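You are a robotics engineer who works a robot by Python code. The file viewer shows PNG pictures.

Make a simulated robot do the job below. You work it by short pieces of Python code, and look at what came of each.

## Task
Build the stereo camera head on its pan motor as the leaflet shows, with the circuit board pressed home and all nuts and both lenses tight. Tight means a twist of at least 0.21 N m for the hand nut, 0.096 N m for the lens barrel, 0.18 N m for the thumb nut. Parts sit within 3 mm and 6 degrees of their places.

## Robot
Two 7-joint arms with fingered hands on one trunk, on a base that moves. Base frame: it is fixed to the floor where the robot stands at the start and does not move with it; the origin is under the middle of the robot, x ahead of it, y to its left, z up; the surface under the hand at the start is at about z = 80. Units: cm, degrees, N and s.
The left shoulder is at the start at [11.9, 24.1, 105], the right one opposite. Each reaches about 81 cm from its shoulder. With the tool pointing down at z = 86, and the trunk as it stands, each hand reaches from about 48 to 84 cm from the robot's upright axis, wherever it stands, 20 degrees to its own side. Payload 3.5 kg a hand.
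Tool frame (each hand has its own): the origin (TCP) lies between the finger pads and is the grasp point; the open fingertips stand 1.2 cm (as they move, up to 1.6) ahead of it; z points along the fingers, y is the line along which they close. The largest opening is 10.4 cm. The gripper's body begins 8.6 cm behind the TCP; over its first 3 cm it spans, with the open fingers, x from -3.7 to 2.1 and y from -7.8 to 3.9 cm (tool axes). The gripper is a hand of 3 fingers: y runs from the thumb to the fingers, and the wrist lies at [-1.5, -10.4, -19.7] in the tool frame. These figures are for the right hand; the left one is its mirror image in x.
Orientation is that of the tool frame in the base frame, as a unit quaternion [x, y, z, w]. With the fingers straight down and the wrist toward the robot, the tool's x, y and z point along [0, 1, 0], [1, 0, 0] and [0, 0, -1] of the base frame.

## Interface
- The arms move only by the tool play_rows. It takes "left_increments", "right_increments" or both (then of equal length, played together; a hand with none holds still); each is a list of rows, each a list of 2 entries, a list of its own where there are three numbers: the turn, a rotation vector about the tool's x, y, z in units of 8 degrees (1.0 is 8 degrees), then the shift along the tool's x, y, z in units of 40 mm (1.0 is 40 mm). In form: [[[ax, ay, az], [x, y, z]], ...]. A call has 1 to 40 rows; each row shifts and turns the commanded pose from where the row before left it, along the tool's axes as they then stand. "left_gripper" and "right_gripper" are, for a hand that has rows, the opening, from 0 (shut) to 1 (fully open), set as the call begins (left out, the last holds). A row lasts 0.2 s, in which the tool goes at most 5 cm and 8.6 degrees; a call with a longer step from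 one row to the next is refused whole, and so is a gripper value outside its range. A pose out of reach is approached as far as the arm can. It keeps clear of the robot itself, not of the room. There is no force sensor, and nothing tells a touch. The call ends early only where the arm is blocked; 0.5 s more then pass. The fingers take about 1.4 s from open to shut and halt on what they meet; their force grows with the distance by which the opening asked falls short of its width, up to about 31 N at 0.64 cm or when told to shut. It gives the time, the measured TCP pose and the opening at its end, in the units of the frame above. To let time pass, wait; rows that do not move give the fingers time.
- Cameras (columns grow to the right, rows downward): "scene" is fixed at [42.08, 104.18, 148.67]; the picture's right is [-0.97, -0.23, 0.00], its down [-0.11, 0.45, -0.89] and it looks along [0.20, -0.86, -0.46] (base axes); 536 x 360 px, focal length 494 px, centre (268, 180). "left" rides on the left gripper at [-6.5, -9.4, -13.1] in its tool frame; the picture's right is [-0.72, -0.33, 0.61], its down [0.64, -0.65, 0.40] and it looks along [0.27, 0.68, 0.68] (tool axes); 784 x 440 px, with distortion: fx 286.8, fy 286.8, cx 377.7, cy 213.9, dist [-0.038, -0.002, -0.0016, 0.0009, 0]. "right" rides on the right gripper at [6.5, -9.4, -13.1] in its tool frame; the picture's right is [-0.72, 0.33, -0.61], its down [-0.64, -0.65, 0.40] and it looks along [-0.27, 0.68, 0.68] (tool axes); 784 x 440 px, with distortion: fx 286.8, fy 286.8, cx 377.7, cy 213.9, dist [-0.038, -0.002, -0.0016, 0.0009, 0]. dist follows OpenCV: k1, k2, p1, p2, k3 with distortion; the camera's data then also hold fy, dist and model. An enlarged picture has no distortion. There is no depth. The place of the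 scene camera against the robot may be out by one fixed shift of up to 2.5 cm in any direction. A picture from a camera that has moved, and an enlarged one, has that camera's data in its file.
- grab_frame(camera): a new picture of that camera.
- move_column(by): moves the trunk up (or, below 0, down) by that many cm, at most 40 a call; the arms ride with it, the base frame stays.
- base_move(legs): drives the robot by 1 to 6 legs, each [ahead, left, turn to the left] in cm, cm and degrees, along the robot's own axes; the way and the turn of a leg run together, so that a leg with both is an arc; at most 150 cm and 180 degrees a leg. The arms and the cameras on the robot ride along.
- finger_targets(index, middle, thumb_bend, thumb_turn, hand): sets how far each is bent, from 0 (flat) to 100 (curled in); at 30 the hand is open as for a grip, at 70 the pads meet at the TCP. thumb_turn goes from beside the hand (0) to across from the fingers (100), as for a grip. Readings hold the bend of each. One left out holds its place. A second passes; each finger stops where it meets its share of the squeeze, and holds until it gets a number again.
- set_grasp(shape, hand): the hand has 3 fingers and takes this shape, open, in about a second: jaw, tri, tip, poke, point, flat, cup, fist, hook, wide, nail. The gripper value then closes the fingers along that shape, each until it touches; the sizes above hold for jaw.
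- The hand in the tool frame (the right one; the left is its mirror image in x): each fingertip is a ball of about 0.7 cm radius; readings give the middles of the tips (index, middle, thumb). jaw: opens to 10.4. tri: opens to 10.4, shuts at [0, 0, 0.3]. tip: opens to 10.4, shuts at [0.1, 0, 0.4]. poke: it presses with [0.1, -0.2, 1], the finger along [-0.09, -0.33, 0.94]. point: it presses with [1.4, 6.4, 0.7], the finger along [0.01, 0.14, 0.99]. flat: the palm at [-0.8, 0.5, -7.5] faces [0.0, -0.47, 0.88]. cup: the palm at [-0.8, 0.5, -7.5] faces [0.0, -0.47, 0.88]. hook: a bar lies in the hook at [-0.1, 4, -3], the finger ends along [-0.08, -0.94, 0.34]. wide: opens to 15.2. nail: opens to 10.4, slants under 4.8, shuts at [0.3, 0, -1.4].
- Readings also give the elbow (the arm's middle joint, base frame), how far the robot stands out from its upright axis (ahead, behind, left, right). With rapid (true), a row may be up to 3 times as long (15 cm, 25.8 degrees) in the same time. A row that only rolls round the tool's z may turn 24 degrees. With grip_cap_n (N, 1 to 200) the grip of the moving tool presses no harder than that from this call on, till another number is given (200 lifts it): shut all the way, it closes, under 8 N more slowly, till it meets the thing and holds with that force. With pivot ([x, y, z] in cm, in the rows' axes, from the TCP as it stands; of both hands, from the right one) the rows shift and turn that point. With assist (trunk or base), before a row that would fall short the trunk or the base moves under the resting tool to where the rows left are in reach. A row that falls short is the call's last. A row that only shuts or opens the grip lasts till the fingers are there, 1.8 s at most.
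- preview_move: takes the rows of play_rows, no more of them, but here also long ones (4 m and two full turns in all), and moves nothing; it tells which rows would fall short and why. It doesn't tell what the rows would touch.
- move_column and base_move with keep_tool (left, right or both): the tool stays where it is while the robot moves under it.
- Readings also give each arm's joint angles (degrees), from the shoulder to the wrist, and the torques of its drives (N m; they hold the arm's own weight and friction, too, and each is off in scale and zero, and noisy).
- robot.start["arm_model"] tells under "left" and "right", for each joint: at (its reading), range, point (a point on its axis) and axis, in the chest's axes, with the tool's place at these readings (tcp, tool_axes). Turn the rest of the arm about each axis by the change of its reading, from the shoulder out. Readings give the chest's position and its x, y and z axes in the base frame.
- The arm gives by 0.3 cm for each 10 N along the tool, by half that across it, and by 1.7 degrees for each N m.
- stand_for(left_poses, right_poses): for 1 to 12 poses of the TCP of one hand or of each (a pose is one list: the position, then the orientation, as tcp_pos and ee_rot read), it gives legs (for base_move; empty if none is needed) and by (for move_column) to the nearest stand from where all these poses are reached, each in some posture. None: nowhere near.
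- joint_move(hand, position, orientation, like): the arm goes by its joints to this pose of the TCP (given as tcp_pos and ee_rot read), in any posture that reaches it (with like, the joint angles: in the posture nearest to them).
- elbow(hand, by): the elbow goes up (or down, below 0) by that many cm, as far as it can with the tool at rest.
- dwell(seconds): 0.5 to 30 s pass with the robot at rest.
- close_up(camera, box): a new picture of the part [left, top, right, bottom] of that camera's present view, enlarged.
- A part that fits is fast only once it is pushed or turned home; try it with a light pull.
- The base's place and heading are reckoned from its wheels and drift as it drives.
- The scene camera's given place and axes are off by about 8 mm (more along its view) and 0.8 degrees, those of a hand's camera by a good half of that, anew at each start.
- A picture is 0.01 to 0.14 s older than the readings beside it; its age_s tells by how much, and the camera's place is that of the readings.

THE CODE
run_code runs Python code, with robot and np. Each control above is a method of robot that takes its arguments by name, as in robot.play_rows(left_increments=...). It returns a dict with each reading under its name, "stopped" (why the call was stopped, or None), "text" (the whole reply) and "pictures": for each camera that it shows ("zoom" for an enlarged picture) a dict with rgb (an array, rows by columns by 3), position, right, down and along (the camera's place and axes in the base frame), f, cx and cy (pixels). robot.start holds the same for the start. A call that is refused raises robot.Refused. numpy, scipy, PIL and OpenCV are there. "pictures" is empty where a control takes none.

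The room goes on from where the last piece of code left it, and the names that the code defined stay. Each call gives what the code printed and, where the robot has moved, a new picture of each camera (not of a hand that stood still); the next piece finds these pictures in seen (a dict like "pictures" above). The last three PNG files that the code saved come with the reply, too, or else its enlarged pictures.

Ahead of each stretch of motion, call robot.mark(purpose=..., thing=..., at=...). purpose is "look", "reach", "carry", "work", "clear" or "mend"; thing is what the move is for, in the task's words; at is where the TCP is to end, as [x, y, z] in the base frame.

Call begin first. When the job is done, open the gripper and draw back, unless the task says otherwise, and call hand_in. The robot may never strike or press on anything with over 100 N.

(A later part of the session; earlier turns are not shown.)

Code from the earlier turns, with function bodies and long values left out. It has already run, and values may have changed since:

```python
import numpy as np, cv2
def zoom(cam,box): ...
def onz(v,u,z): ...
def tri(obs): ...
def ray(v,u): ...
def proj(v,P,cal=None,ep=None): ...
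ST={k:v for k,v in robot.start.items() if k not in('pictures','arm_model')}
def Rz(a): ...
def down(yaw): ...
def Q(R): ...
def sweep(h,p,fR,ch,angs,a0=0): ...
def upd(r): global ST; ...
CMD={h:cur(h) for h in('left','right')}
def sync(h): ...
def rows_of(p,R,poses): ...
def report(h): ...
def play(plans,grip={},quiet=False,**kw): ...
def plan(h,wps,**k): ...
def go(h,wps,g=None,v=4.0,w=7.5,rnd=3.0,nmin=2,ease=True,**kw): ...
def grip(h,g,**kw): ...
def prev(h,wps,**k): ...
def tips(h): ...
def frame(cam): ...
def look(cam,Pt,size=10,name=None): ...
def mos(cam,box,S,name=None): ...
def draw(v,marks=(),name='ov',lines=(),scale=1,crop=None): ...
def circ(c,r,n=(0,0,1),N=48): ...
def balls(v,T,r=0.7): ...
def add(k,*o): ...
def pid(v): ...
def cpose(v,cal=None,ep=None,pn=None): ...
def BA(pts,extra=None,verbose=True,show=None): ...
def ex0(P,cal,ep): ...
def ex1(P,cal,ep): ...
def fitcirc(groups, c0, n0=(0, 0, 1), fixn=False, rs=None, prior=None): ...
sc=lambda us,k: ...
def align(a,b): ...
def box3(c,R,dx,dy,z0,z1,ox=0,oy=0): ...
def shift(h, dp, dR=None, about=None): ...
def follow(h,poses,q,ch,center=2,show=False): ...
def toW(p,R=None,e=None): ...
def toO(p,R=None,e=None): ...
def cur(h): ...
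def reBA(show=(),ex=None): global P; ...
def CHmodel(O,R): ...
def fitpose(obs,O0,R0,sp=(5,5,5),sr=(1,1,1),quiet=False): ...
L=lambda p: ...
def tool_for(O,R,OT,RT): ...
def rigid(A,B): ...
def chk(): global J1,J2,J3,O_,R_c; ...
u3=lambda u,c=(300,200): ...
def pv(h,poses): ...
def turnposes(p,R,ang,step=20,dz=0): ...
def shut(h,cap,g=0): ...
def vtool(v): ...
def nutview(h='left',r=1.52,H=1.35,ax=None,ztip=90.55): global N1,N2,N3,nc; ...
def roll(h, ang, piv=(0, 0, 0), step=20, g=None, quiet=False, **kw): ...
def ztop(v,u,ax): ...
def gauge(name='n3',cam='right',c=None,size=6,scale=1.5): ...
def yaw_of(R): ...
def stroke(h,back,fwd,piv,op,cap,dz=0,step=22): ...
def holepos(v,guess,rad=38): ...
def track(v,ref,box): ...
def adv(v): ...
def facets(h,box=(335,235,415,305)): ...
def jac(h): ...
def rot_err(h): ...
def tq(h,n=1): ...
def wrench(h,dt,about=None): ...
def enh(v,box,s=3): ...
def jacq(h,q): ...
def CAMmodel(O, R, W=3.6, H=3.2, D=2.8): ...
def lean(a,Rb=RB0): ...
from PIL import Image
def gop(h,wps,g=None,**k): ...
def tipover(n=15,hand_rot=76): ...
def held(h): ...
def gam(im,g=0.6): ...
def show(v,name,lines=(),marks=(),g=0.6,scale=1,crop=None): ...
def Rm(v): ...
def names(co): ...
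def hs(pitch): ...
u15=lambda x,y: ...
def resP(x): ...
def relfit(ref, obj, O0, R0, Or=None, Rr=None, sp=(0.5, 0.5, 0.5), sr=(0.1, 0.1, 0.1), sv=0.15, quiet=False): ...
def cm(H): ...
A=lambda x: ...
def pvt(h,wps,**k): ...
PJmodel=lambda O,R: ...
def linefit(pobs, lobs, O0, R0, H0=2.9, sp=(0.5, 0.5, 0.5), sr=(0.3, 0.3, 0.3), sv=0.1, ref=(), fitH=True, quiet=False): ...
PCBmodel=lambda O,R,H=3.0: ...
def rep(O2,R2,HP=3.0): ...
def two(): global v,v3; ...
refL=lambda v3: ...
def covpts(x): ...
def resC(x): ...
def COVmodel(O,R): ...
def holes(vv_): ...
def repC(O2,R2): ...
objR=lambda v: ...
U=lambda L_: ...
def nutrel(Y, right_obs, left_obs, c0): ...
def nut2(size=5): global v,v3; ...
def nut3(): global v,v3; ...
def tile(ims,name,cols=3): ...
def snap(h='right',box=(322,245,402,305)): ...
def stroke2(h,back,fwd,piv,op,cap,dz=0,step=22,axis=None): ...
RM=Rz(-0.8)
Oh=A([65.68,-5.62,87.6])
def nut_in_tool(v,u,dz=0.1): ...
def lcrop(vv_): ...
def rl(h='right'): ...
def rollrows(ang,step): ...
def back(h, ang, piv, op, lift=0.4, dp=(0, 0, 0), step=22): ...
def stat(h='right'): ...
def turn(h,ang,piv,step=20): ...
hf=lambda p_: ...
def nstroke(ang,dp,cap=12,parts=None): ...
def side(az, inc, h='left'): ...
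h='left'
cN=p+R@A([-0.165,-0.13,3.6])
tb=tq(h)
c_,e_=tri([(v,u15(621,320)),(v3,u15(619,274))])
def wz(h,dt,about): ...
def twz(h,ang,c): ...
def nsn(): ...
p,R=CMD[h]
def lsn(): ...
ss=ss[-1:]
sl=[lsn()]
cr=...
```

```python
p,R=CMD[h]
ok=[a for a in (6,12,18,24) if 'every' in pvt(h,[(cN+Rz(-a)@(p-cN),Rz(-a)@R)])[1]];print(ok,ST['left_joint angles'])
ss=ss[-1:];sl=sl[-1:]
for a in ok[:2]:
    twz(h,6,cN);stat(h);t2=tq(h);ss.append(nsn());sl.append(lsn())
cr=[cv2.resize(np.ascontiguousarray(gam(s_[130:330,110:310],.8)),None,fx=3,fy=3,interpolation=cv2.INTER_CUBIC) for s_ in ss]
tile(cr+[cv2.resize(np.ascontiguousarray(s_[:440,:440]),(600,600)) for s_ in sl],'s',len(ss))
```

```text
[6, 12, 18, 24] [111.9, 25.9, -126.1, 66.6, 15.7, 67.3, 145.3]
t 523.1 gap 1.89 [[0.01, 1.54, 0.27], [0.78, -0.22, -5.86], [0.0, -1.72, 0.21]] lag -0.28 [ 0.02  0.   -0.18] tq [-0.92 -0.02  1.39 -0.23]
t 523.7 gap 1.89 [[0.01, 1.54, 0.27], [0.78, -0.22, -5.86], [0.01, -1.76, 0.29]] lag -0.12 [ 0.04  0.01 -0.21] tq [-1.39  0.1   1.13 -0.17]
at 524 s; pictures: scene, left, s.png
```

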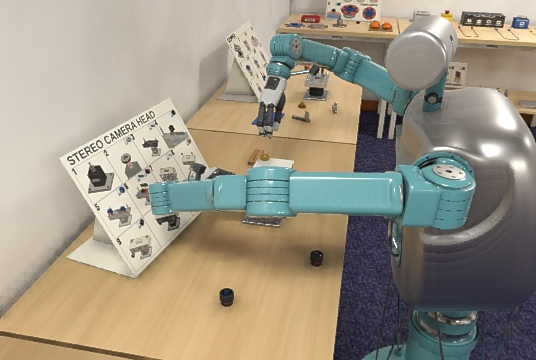

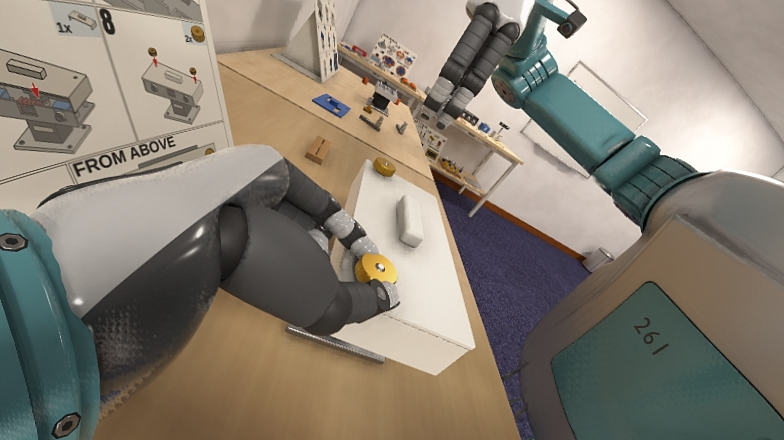

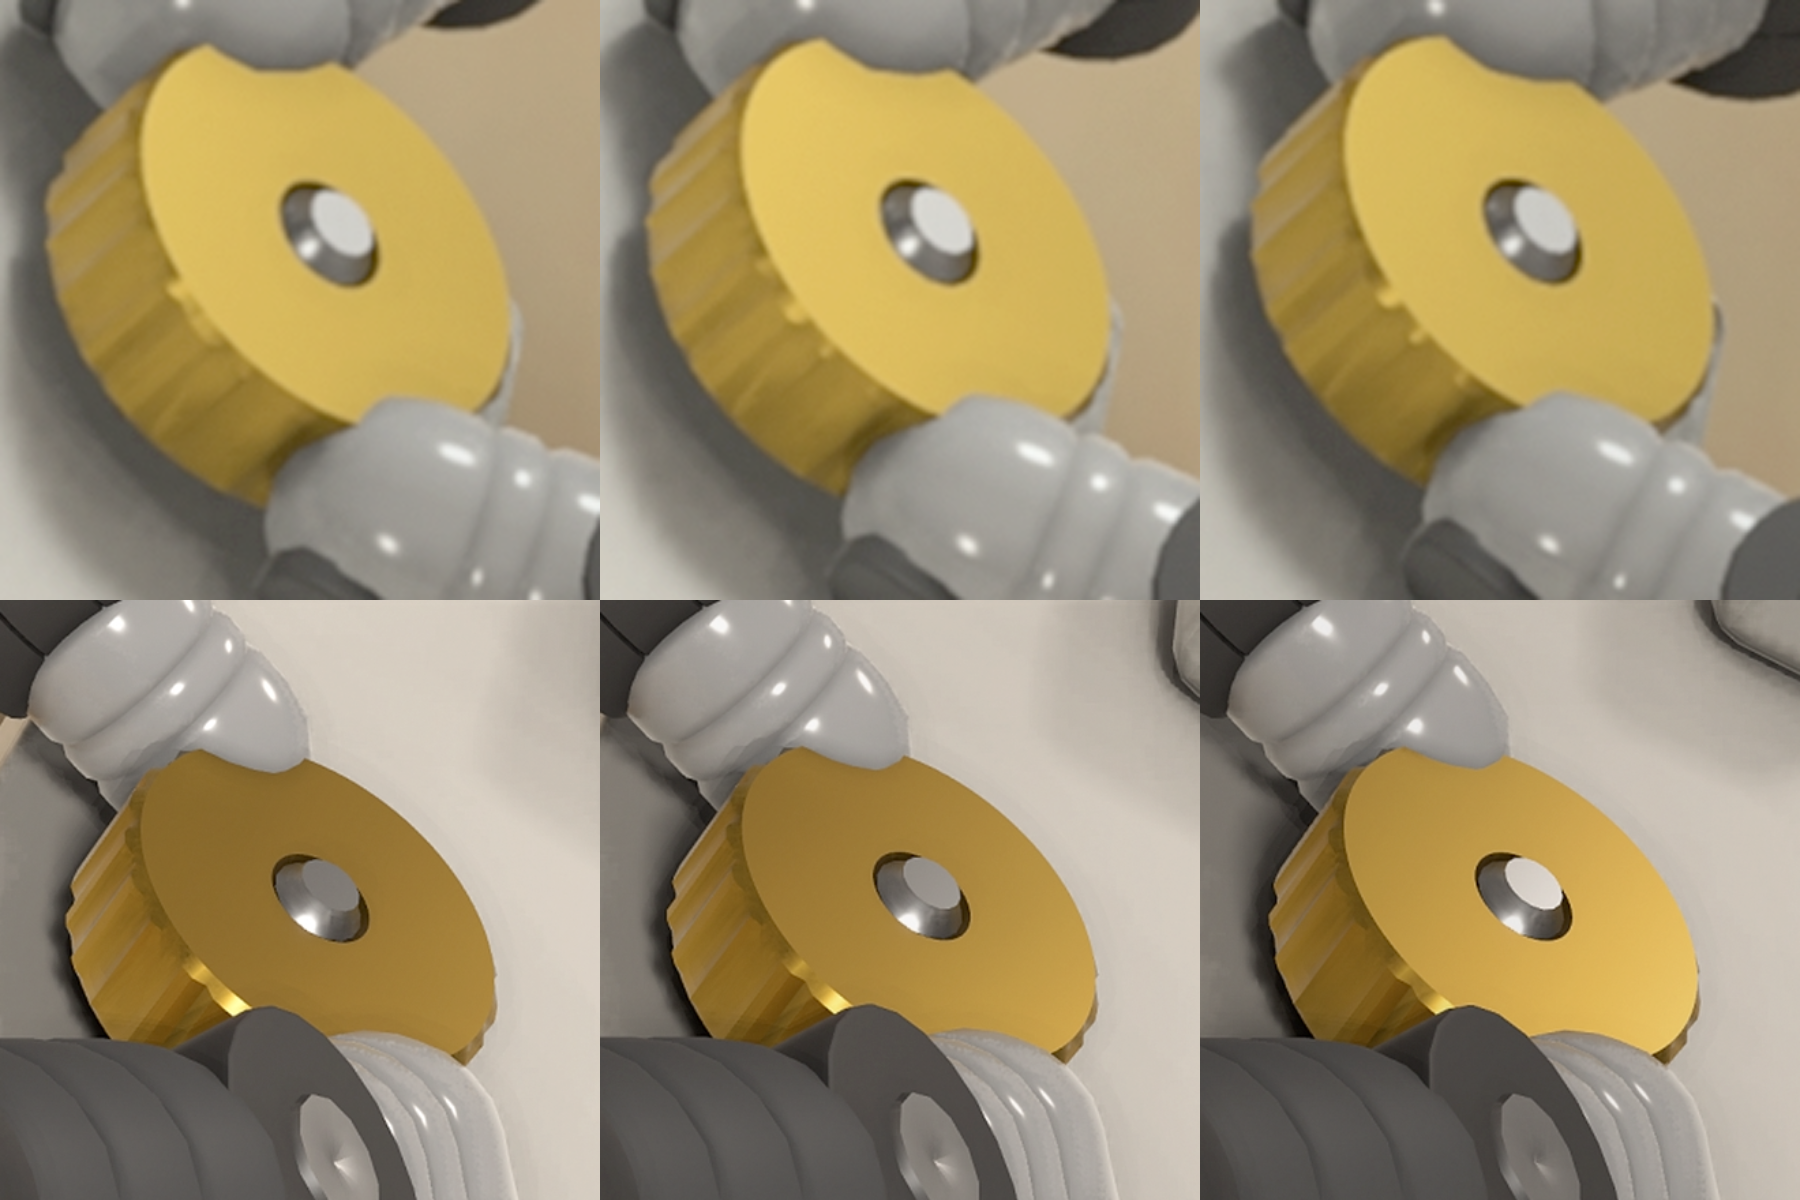

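```python
pB=Oh+RM@[2.35,-8.55,5.3]
a1=look('right',pB,3);a2=look('right',c_,3);a3=look('left',pB,3);a4=look('left',c_,3)
def crop2(v_,P_,n=110,s=4):
    u=proj(v_,P_)[0].astype(int);x0=int(np.clip(u[0]-n,0,784-2*n));y0=int(np.clip(u[1]-n,0,443-2*n))
    return cv2.resize(np.ascontiguousarray(gam(v_['rgb'],.7)[y0:y0+2*n,x0:x0+2*n]),None,fx=s,fy=s,interpolation=cv2.INTER_CUBIC),(x0,y0)
ims=[crop2(a1,pB,s=3),crop2(a2,c_,s=3),crop2(a3,pB,s=3),crop2(a4,c_,s=3)]
tile([i[0] for i in ims],'s',2);print([i[1] for i in ims])
```

```text
[(285, 106), (282, 111), (281, 112), (281, 109)]
at 524 s; pictures: s.png
```

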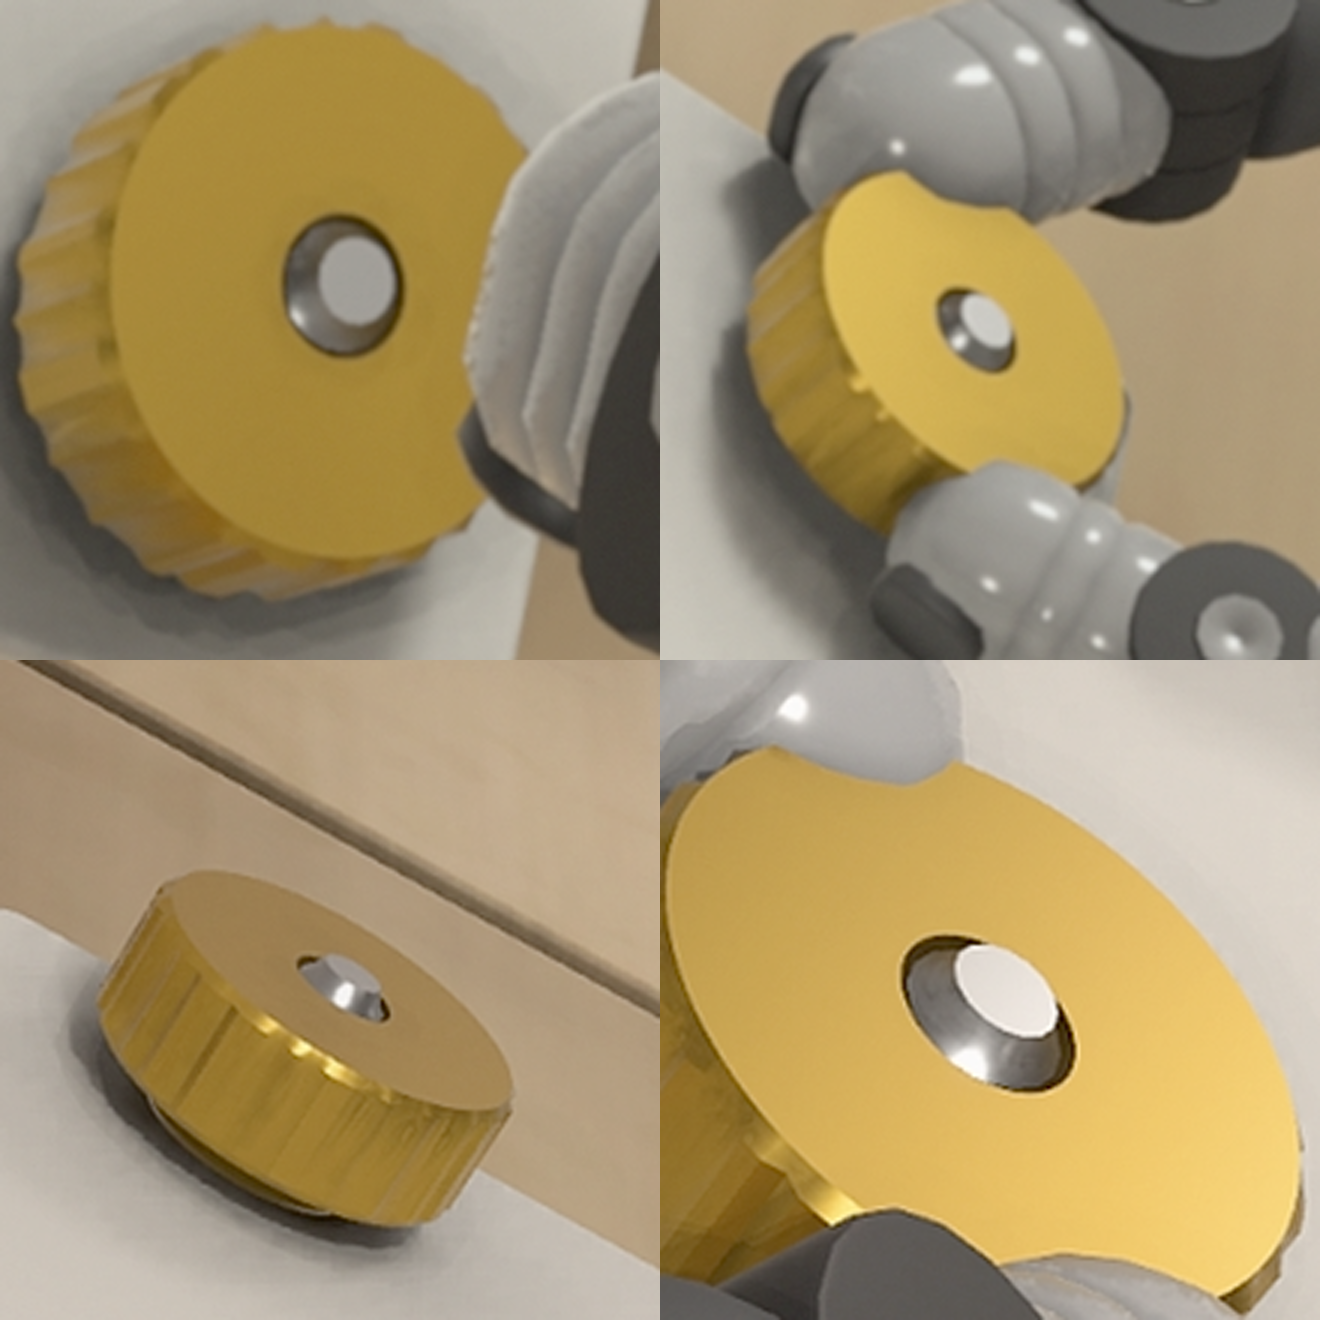

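```python
def prot(v_,off,hole,tip,z=92.95,s=3):
    uh=(np.array(hole)+.5)/s-.5+off;ut=(np.array(tip)+.5)/s-.5+off
    Pc=onz(v_,uh,z);d=proj(v_,Pc+[0,0,.1])[0]-proj(v_,Pc)[0]
    return 0.1*((ut-uh)@d)/(d@d),Pc
print('B',prot(a1,ims[0][1],(343,285),(357,281)),prot(a3,ims[2][1],(344,328),(351,314)))
print('A',prot(a2,ims[1][1],(316,330),(327,321)),prot(a4,ims[3][1],(329,353),(345,331)))
z=look('left',pB-[0,0,1],3);im,off=crop2(z,pB-[0,0,0.8],n=80,s=7);Image.fromarray(im).save('s.png')
```

```text
B (np.float64(0.12765555954241783), array([ 67.88, -13.99,  92.95])) (np.float64(0.10126609693082624), array([ 67.86, -14.21,  92.95]))
A (np.float64(0.12120385158978651), array([68.09,  3.15, 92.95])) (np.float64(0.1126766643810567), array([68.11,  3.06, 92.95]))
at 524 s; pictures: s.png
```

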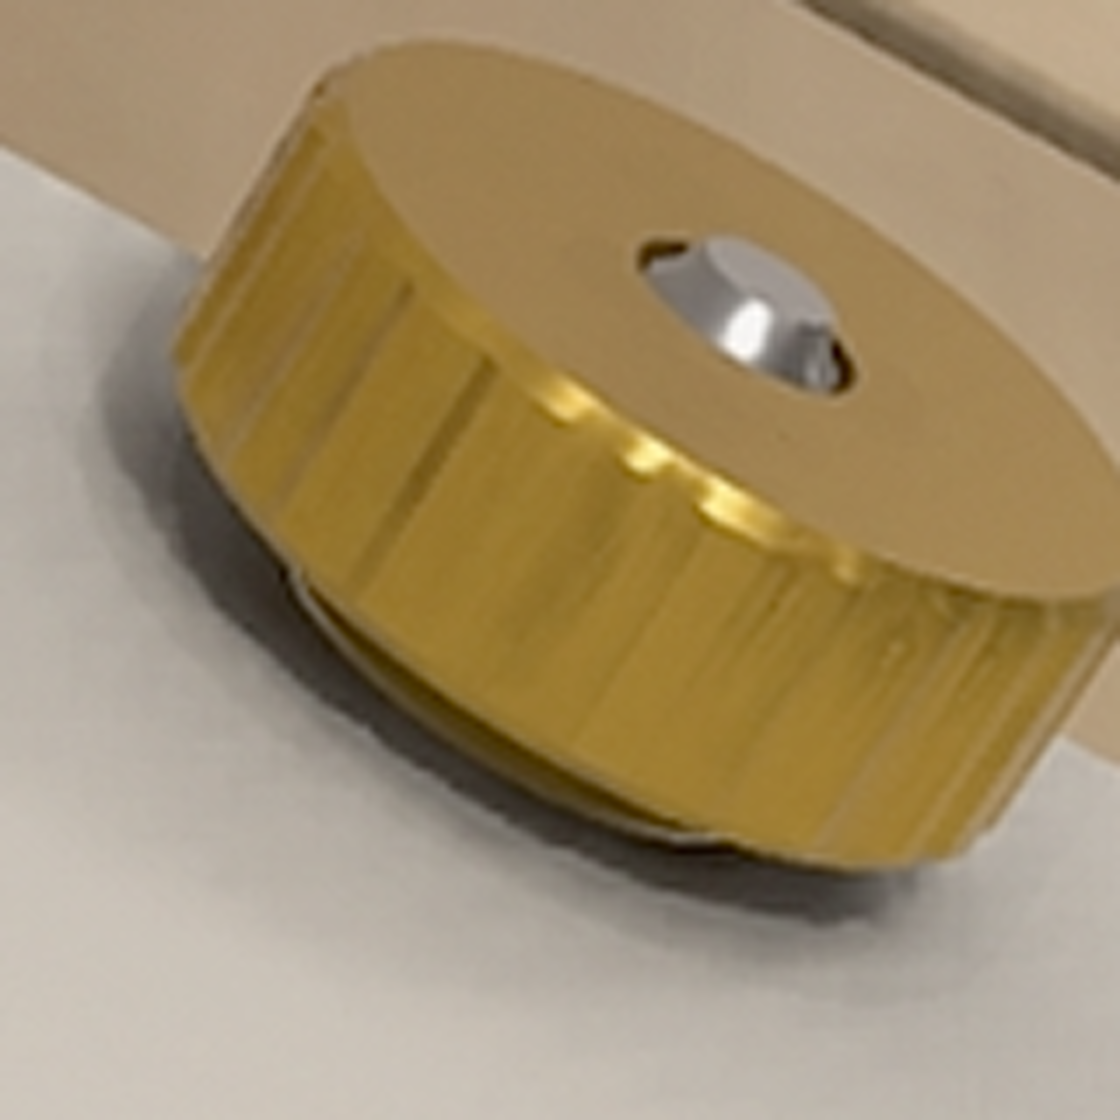

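```python
f1=frame('left');t1=tq(h)
grip(h,3.3,quiet=True);wz(h,t1-tq(h),c_)
f2=frame('left')
# turn of the hand at the release, from the background
g1,g2=[cv2.cvtColor(x['rgb'],cv2.COLOR_RGB2GRAY) for x in (f1,f2)]
m=np.zeros_like(g1);m[:140,:400]=255;m[120:300,440:640]=255
pts=cv2.goodFeaturesToTrack(g1,200,.02,8,mask=m);q2,st,_=cv2.calcOpticalFlowPyrLK(g1,g2,pts,None)
d=(q2-pts)[st[:,0]==1][:,0];print(len(d),np.median(d,0),d.std(0))
p,R=CMD[h];print(p,np.degrees(np.arctan2(R[1,2],R[0,2])))
def arcz(h,ang,c,dp=(0,0,0),step=7):
    p,R=CMD[h];n=int(np.ceil(abs(ang)/step))+2;k=np.arange(n)+1.;wt=np.minimum(1,np.minimum(k,n+1-k)/2.);s=np.cumsum(wt)/wt.sum()
    return [(c+Rz(-ang*t)@(p-c)+t*A(dp),Rz(-ang*t)@R) for t in s]
for a in (80,85,90): pv(h,arcz(h,-a,cN))
```

```text
F [-2.49  3.77 -0.93] M [-0.01  0.01 -0.02] clockwise twist 0.02 +- 0.31 dt [-0.86  1.   -0.84  0.33 -0.63  0.8  -0.11]
167 [-2.23 -0.89] [0.53 0.25]
[68.17  3.15 92.64] -156.00000000000003
every row is in reach
every row is in reach
every row is in reach
at 525 s; pictures: scene, left
```

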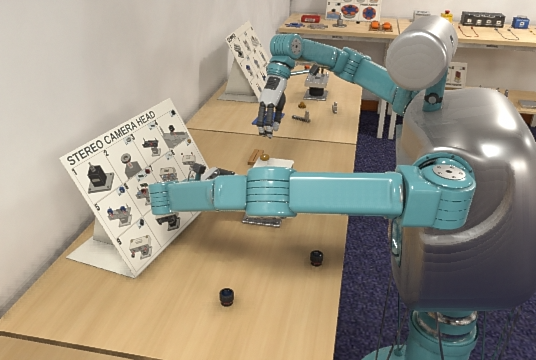

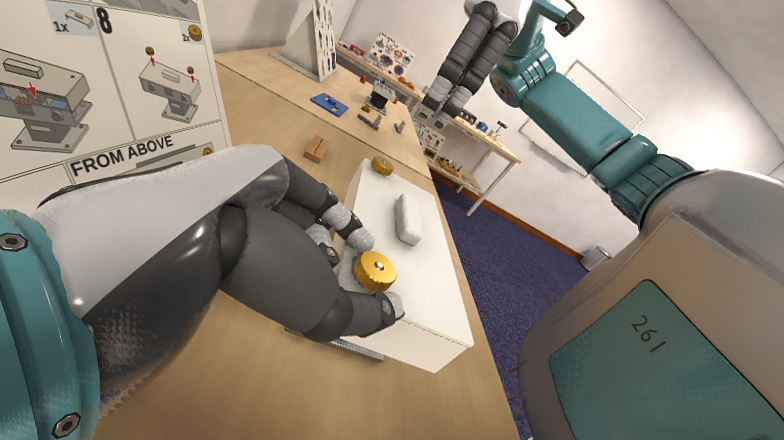

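```python
ps=arcz(h,-78,cN);n=len(ps)
ps=[(p_+A([0,0,0.3*np.sin(np.pi*(i+1)/n)-0.06*(i+1)/n]),R_) for i,(p_,R_) in enumerate(ps)]
play({h:ps})
sl=[lsn()]
grip(h,0,grip_cap_n=26,quiet=True)
if ST[h+'_finger_gap']>2.5: grip(h,0,grip_cap_n=26,quiet=True)
stat(h);sl.append(lsn())
for a in (8,10,10,10):
    twz(h,a,cN);stat(h);sl.append(lsn())
tile([cv2.resize(np.ascontiguousarray(s_[:440,:440]),(600,600)) for s_ in sl],'s',3)
```

```text
left t 528.6 tcp [68.02  3.44 92.7 ] meas-cmd [0.18 0.05 0.12] [-0.35 -0.01 -0.13] gap 3.48 q [ 65.  52. -68. 132.   8. -40. 139.] stopped None
t 529.8 gap 2.17 [[0.03, 1.58, 0.36], [0.8, -0.38, -5.03], [-0.02, -1.79, 0.15]] lag 0.14 [-0.24  0.19 -0.01] tq [ 2.06 -0.7   0.15 -0.14]
t 530.9 gap 2.17 [[-0.14, 1.55, 0.24], [0.92, -0.23, -5.85], [-0.02, -1.79, 0.15]] lag -0.11 [ 0.02  0.23 -0.09] tq [ 1.91 -0.59  0.35 -0.05]
t 532.2 gap 2.25 [[-0.13, 1.52, 0.27], [0.94, -0.11, -5.91], [-0.02, -1.79, 0.15]] lag 0.00 [ 0.03  0.16 -0.23] tq [ 1.95 -0.23  0.48 -0.08]
t 533.5 gap 2.29 [[-0.13, 1.52, 0.27], [0.94, -0.11, -5.91], [-0.02, -1.79, 0.15]] lag 0.10 [ 0.04  0.03 -0.18] tq [ 1.26 -0.18  0.86 -0.05]
t 534.9 gap 2.29 [[-0.02, 1.54, 0.3], [0.94, -0.11, -5.91], [-0.02, -1.79, 0.15]] lag 0.17 [-0.04  0.06 -0.35] tq [ 1.26 -0.18  1.05 -0.11]
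at 535 s; pictures: scene, left, s.png
```

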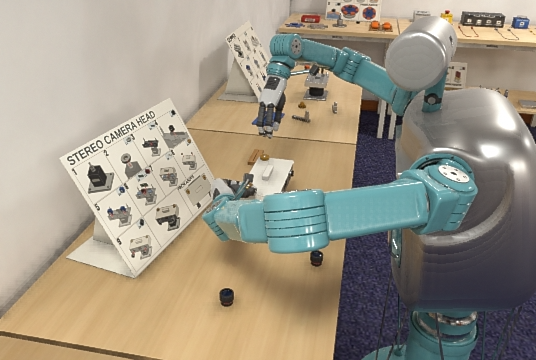

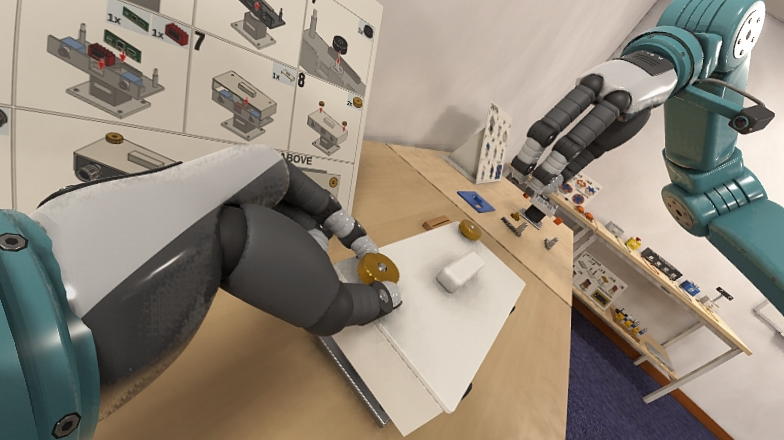

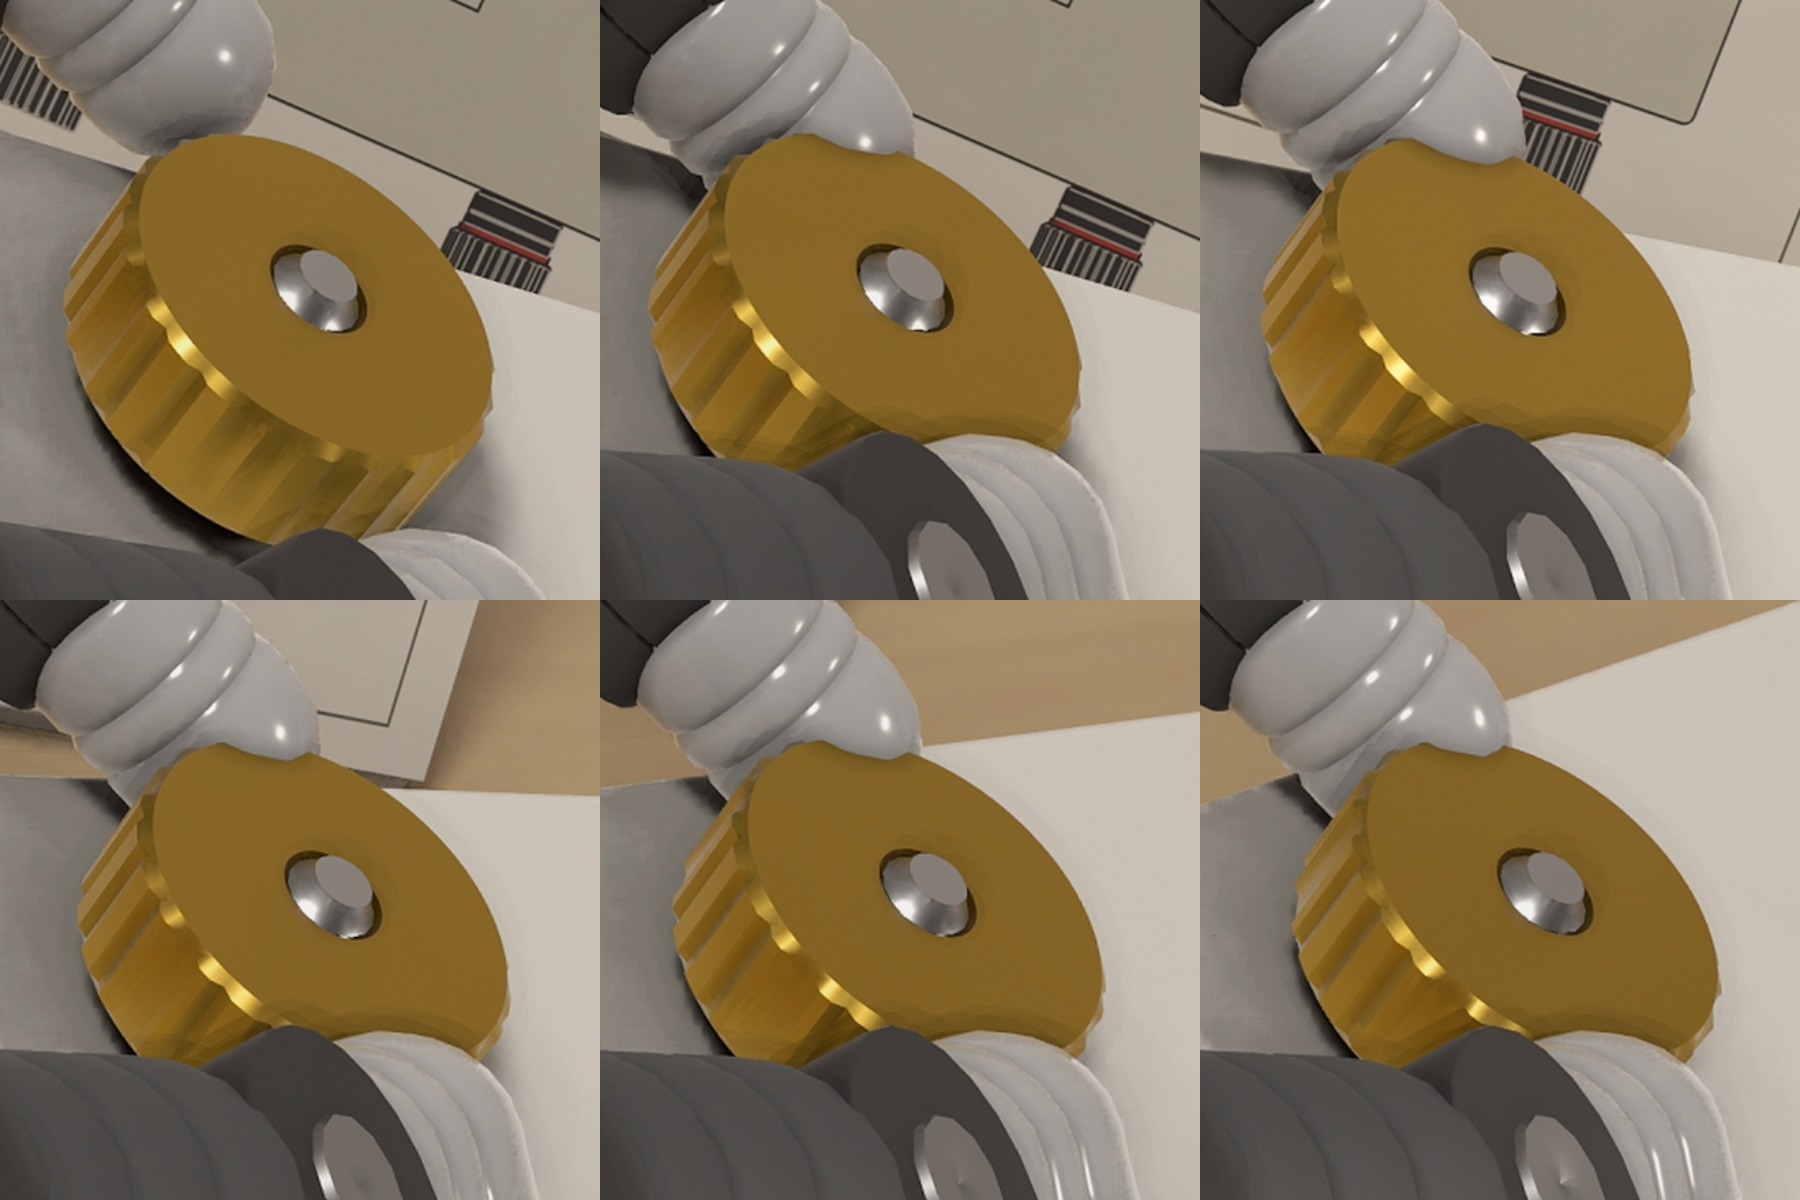

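```python
sl=sl[-1:]
grip(h,0,grip_cap_n=31,quiet=True);stat(h);sl.append(lsn())
for a in (7,7):
    twz(h,a,cN);stat(h);sl.append(lsn())
tile([cv2.resize(np.ascontiguousarray(s_[:440,:440]),(600,600)) for s_ in sl],'s',2)
```

```text
t 535.5 gap 2.06 [[-0.08, 1.54, 0.29], [0.94, -0.11, -5.91], [-0.12, -1.63, 0.19]] lag 0.21 [ 0.06 -0.01 -0.55] tq [ 1.89 -0.08  1.23 -0.09]
t 536.5 gap 1.98 [[-0.08, 1.54, 0.29], [0.94, -0.11, -5.91], [-0.09, -1.52, 0.22]] lag 0.08 [ 0.15 -0.03 -0.61] tq [ 2.36  0.03  1.44 -0.11]
t 537.6 gap 1.97 [[-0.04, 1.45, 0.15], [0.94, -0.11, -5.91], [-0.13, -1.67, 0.23]] lag -0.09 [ 0.16 -0.08 -0.84] tq [ 3.15  0.19  1.76 -0.05]
at 538 s; pictures: scene, left, s.png
```

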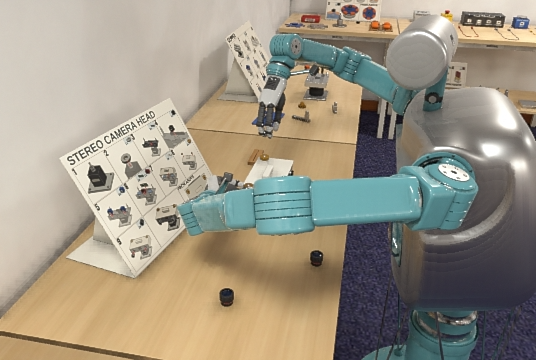

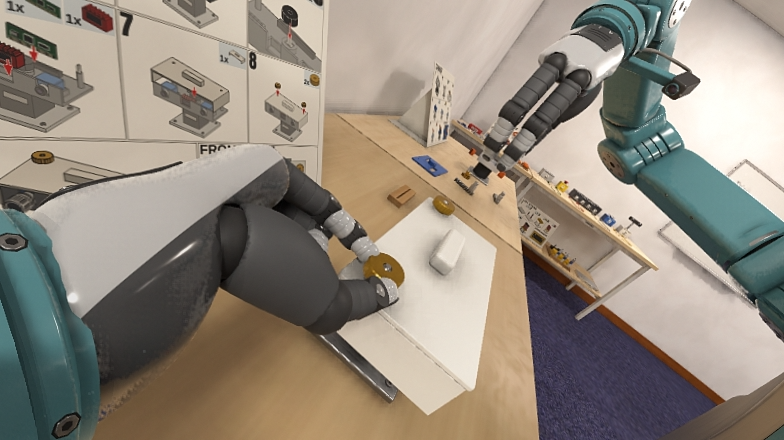

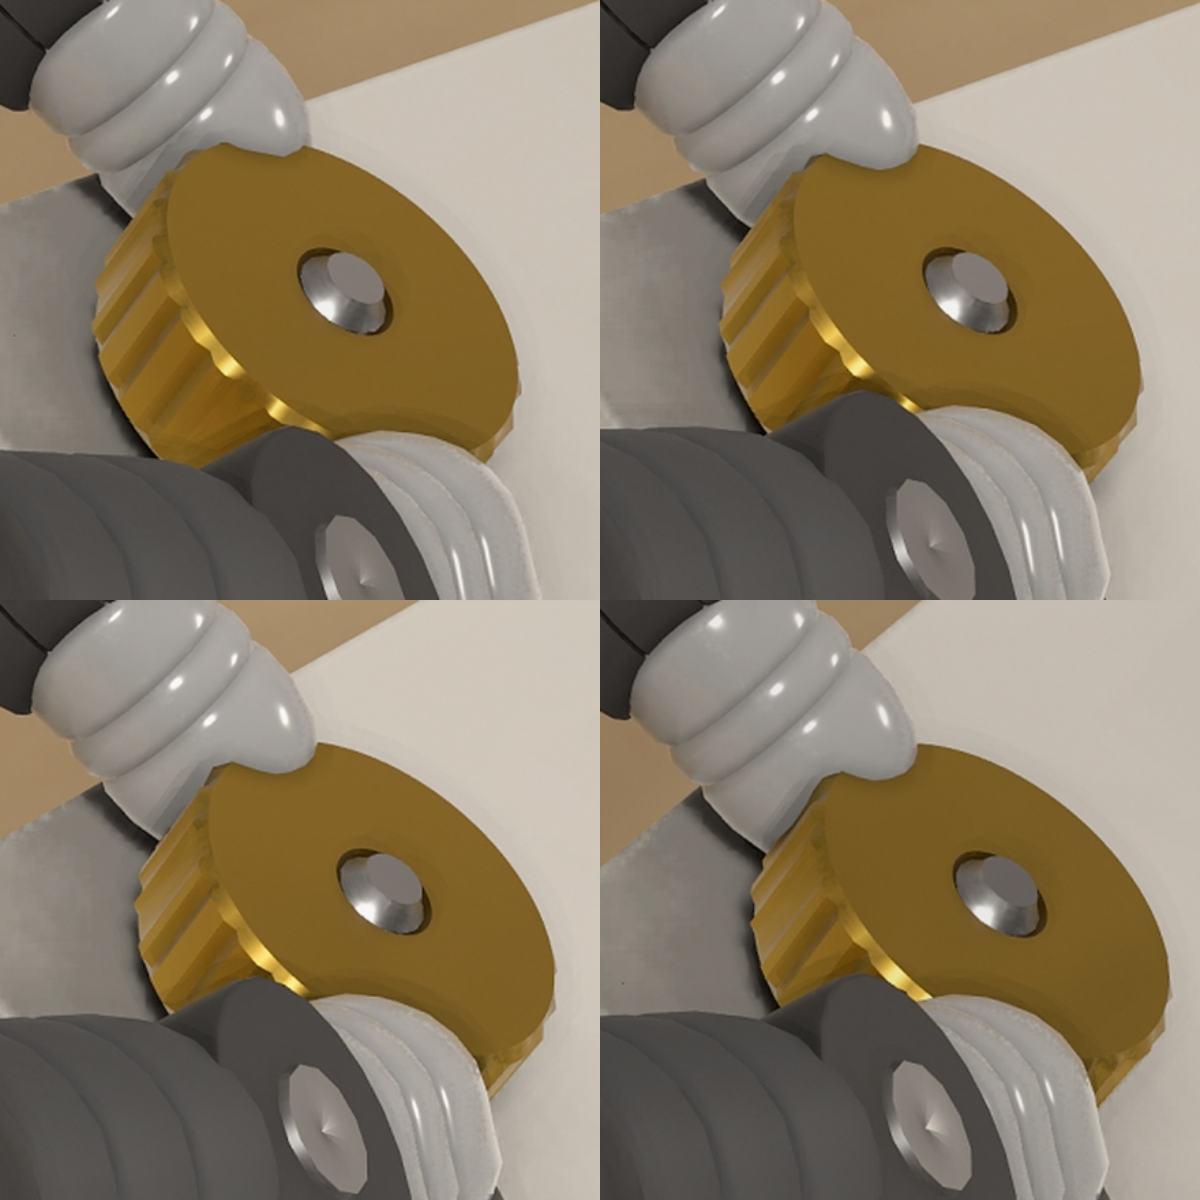

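```python
t1=tq(h);s_a=nsn()
grip(h,4.0);wz(h,t1-tq(h),c_);s_b=nsn()
tile([ss[-1],s_a,s_b],'s',3)
a4=look('left',c_,3);im,off=crop2(a4,c_,s=3);Image.fromarray(im).save('t.png');print(off)
```

```text
left t 539.2 tcp [68.25  3.55 92.72] meas-cmd [0.15 0.27 0.14] [-0.17  0.04  0.09] gap 3.87 q [ 116.   35. -128.   85.   22.   48.  141.] stopped None
F [-6.32 -7.97  0.08] M [-0.01  0.08 -0.26] clockwise twist 0.26 +- 0.29 dt [-1.12 -4.72  1.14  3.91 -0.21  1.41  0.03]
(281, 109)
at 539 s; pictures: scene, left, s.png, t.png
```

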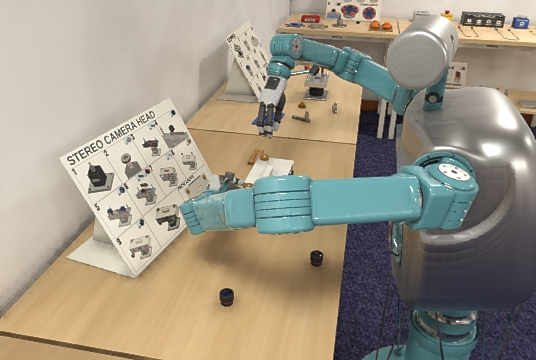

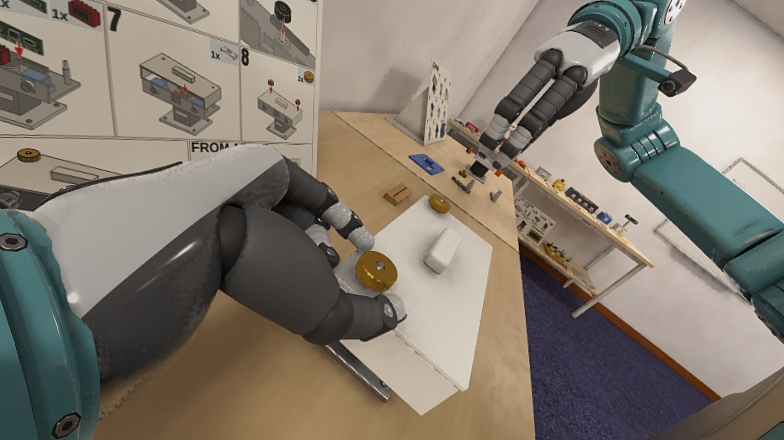

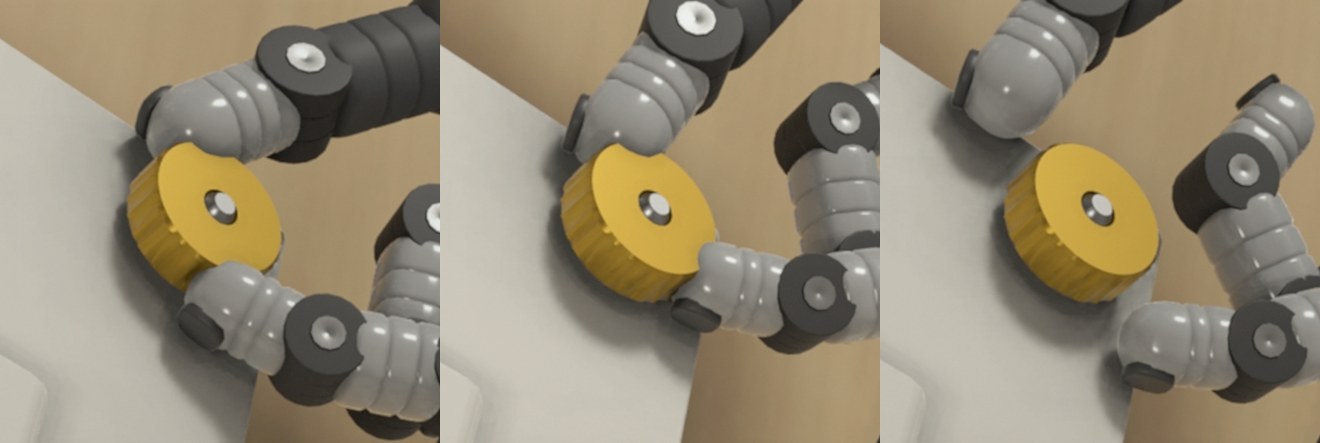

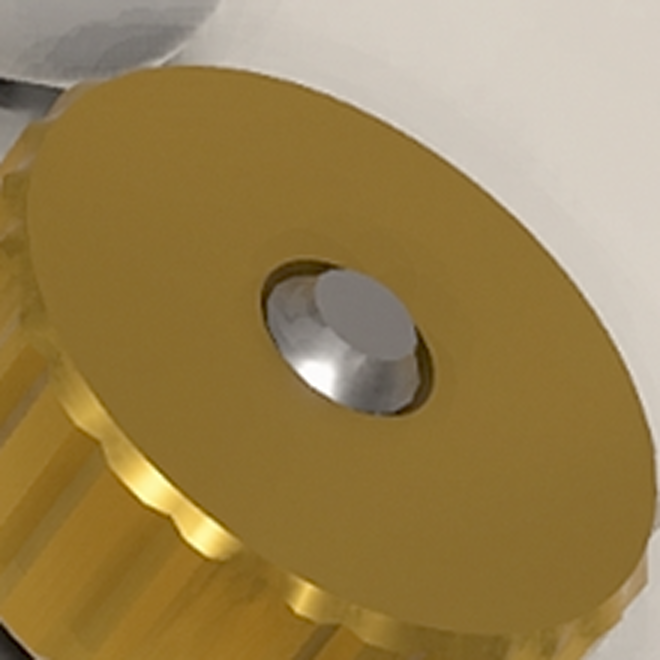

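```python
pBw=A([67.87,-14.1,92.55])
for a0,a1 in ((150,90),(145,80),(135,75),(150,75)):
    Rs=side(a0,18,'right')
    wps=[(pBw-8*Rs[:,2]+[0,0,3],Rs),(pBw,Rs)]+[(pBw,side(a,18,'right')) for a in np.linspace(a0,a1,4)[1:]]
    print(a0,a1,pvt('right',wps,w=8.4,ease=False))
p,R=CMD['left']
pl=plan('left',[(p-4*R[:,2]+[0,0,.5],R),(A([68,18,98]),side(-110,55)),(A([66,27,99]),down(-85))],w=8)
pv('left',pl);print(len(pl))
```

```text
150 90 (19, 'right hand would fall short: row 8, 9 (row 8: the arm is stretched; short by 0.5 cm and 3.0 degrees; another posture of the arm reaches the last pose;')
145 80 (19, 'every row is in reach')
135 75 (19, 'every row is in reach')
150 75 (21, 'right hand would fall short: row 8, 9 (row 8: joint 6 at its end (1 is at the shoulder); short by 0.4 cm and 2.0 degrees; another posture of the arm r')
left hand would fall short: row 7 (row 7: joint 3, 7 at its end (1 is at the shoulder); short by 1.7 cm and 6.0 degrees; another posture of the arm reaches the last pose; with assist the robot looks for a place from which the rows are in reach)
17
at 539 s; pictures: scene
```

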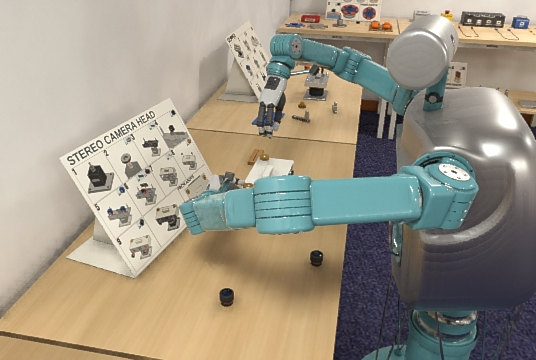

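```python
p,R=CMD['left']
pl=plan('left',[(p-4*R[:,2]+[0,0,.5],R),(A([67,14,97]),side(-85,22))],w=6,v=2.5)
pv('left',pl)
Rs=side(140,18,'right')
pre=pBw-3.6*Rs[:,2]+[0,0,.4]
pr=plan('right',[(pBw-7*Rs[:,2]+[0,0,3],Rs),(pre,Rs)],w=7,v=2.5);pv('right',pr)
robot.mark(purpose='reach',thing='thumb nut',at=pre.round(1).tolist())
upd(robot.set_grasp(shape='tip',hand='right'))
play({'right':pr,'left':pl},{'right':4.2})
h='right'
v=look('right',pBw,7);v3=look('left',pBw,9)
show(v,'a',scale=1.5,marks=[pBw+[0,0,.4]]);show(v3,'b',scale=1.5,marks=[pBw+[0,0,.4]])
```

```text
every row is in reach
every row is in reach
right t 543.5 tcp [ 70.46 -16.2   93.82] meas-cmd [-0.04  0.1  -0.24] [ 0.09 -0.19  0.39] gap 4.06 q [ 84.  38. -63.  58. 144. -88.  -9.] stopped None
left t 543.5 tcp [67.04 14.28 96.89] meas-cmd [ 0.04  0.28 -0.11] [-0.26 -0.01  0.03] gap 4.2 q [ 131.   75. -127.  131.   24.   -9.  141.] stopped None
at 544 s; pictures: scene, right, left, a.png, b.png
```

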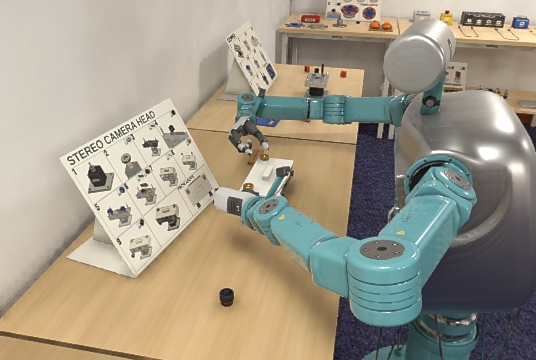

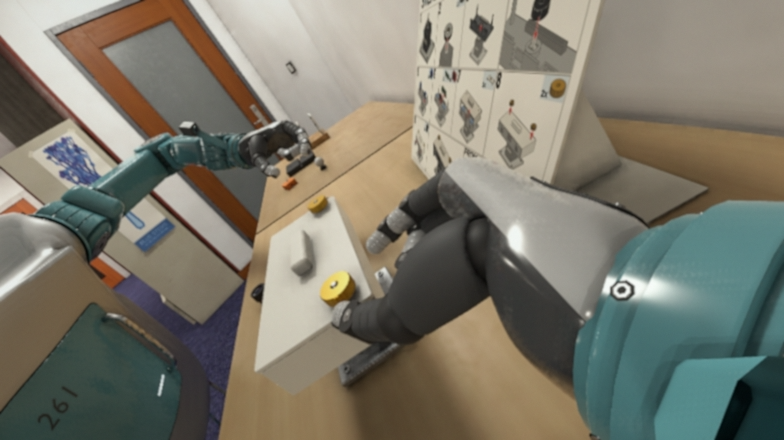

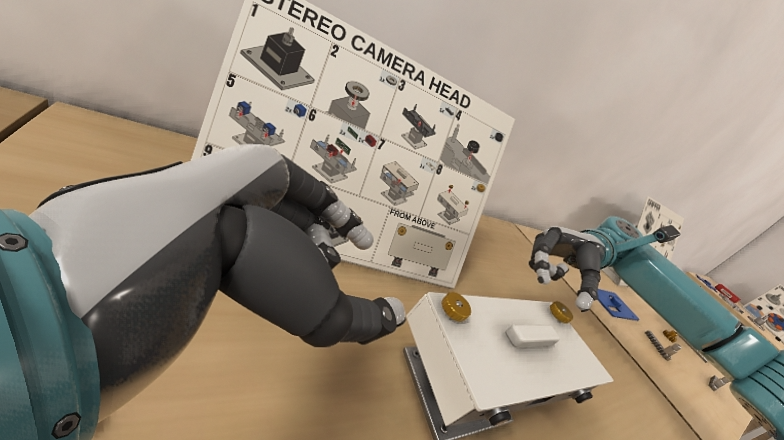

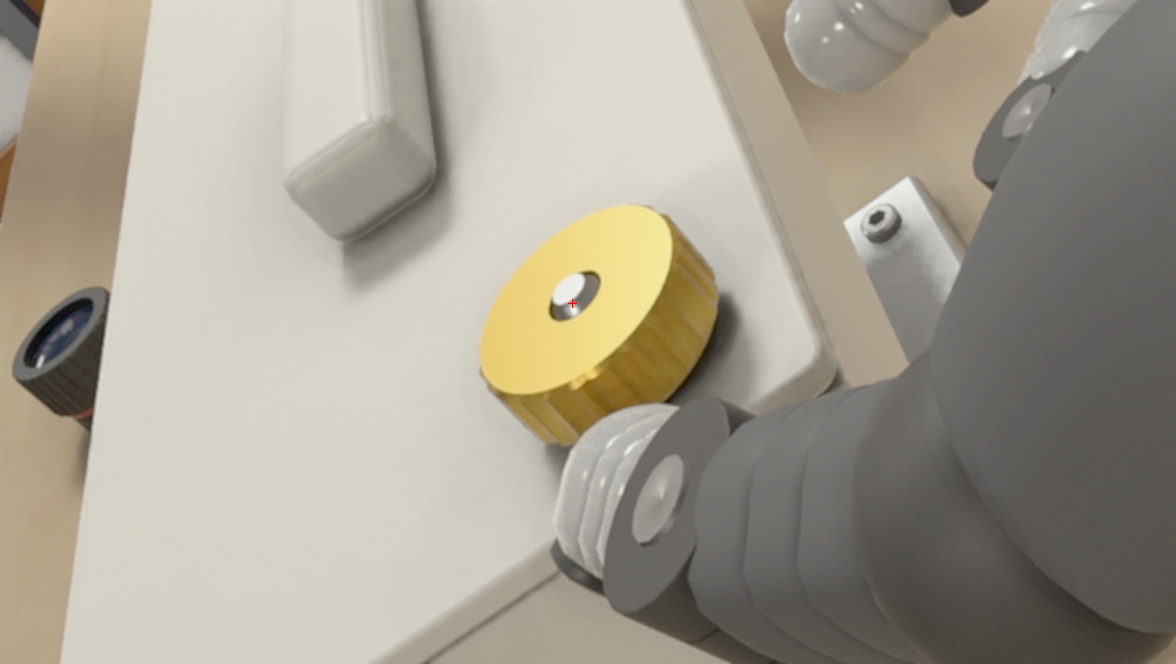

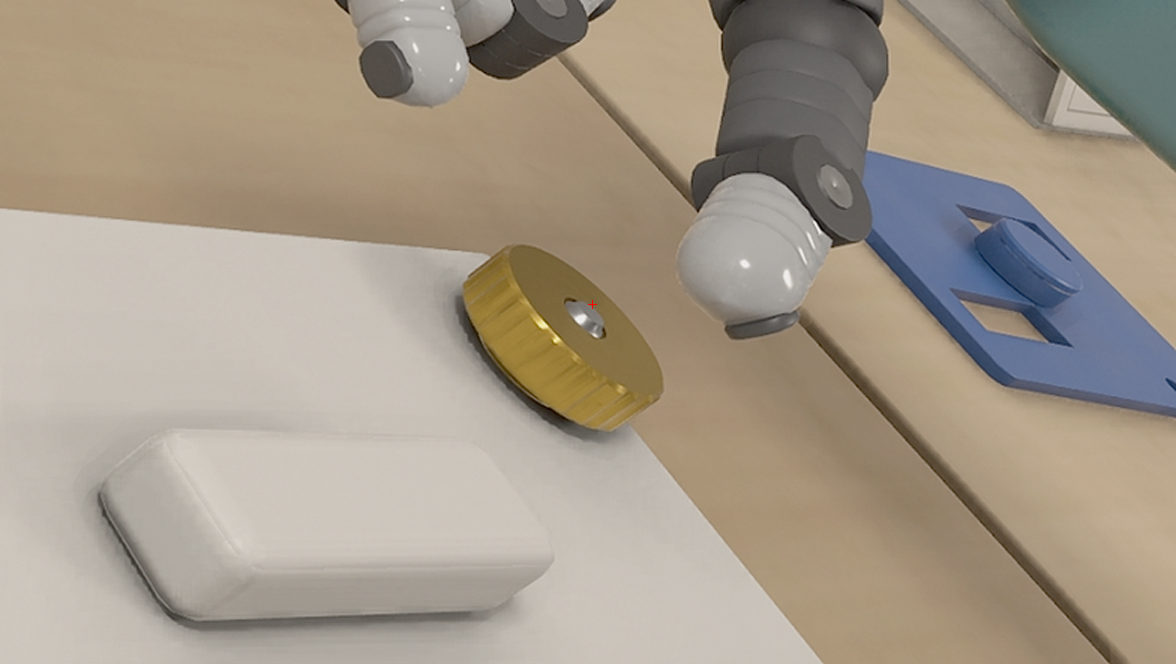

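```python
pt_,Rt_=vtool(v)
c_,e_=tri([(v,u15(575,296)),(v3,u15(585,318))]);print('nut',c_,e_,Rt_.T@(c_-pt_))
rim=U([(480,358),(490,315),(525,262),(570,225),(615,207),(650,208),(672,235),(668,275),(640,325),(595,368),(545,391),(500,390)])
c,n,r_=fitcirc([(v,rim,0,0)],c_,rs=[1.23],fixn=True);print(Rt_.T@(c-pt_))
tp=np.array(ST['right_fingertips'])@Rt_.T+pt_;print(ST['right_fingertips'])
# left picture: shift that puts the read tips on the seen balls
for t_,u in ((tp[2],(742,262)),(tp[0],(417,57))):
    o,d=ray(v3,u15(*u));e=t_-o;print('tip off the left ray',e-d*(d@e))
```

```text
nut [ 67.79 -13.87  92.82] [0.07627476055850406, 0.0762747605584886] [0.19 0.03 3.71]
c [ 67.93 -14.04  92.94] n [-0.  0.  1.] tilt 0.0 r [1.23] rms 0.004
[ 0.24 -0.01  3.47]
[[0.01, 2.82, 0.45], [-0.87, -0.38, -4.76], [-0.01, -2.84, 0.33]]
tip off the left ray [ 0.09 -0.01  0.12]
tip off the left ray [ 0.11 -0.03  0.19]
at 544 s; pictures: none, as the robot has not moved
```

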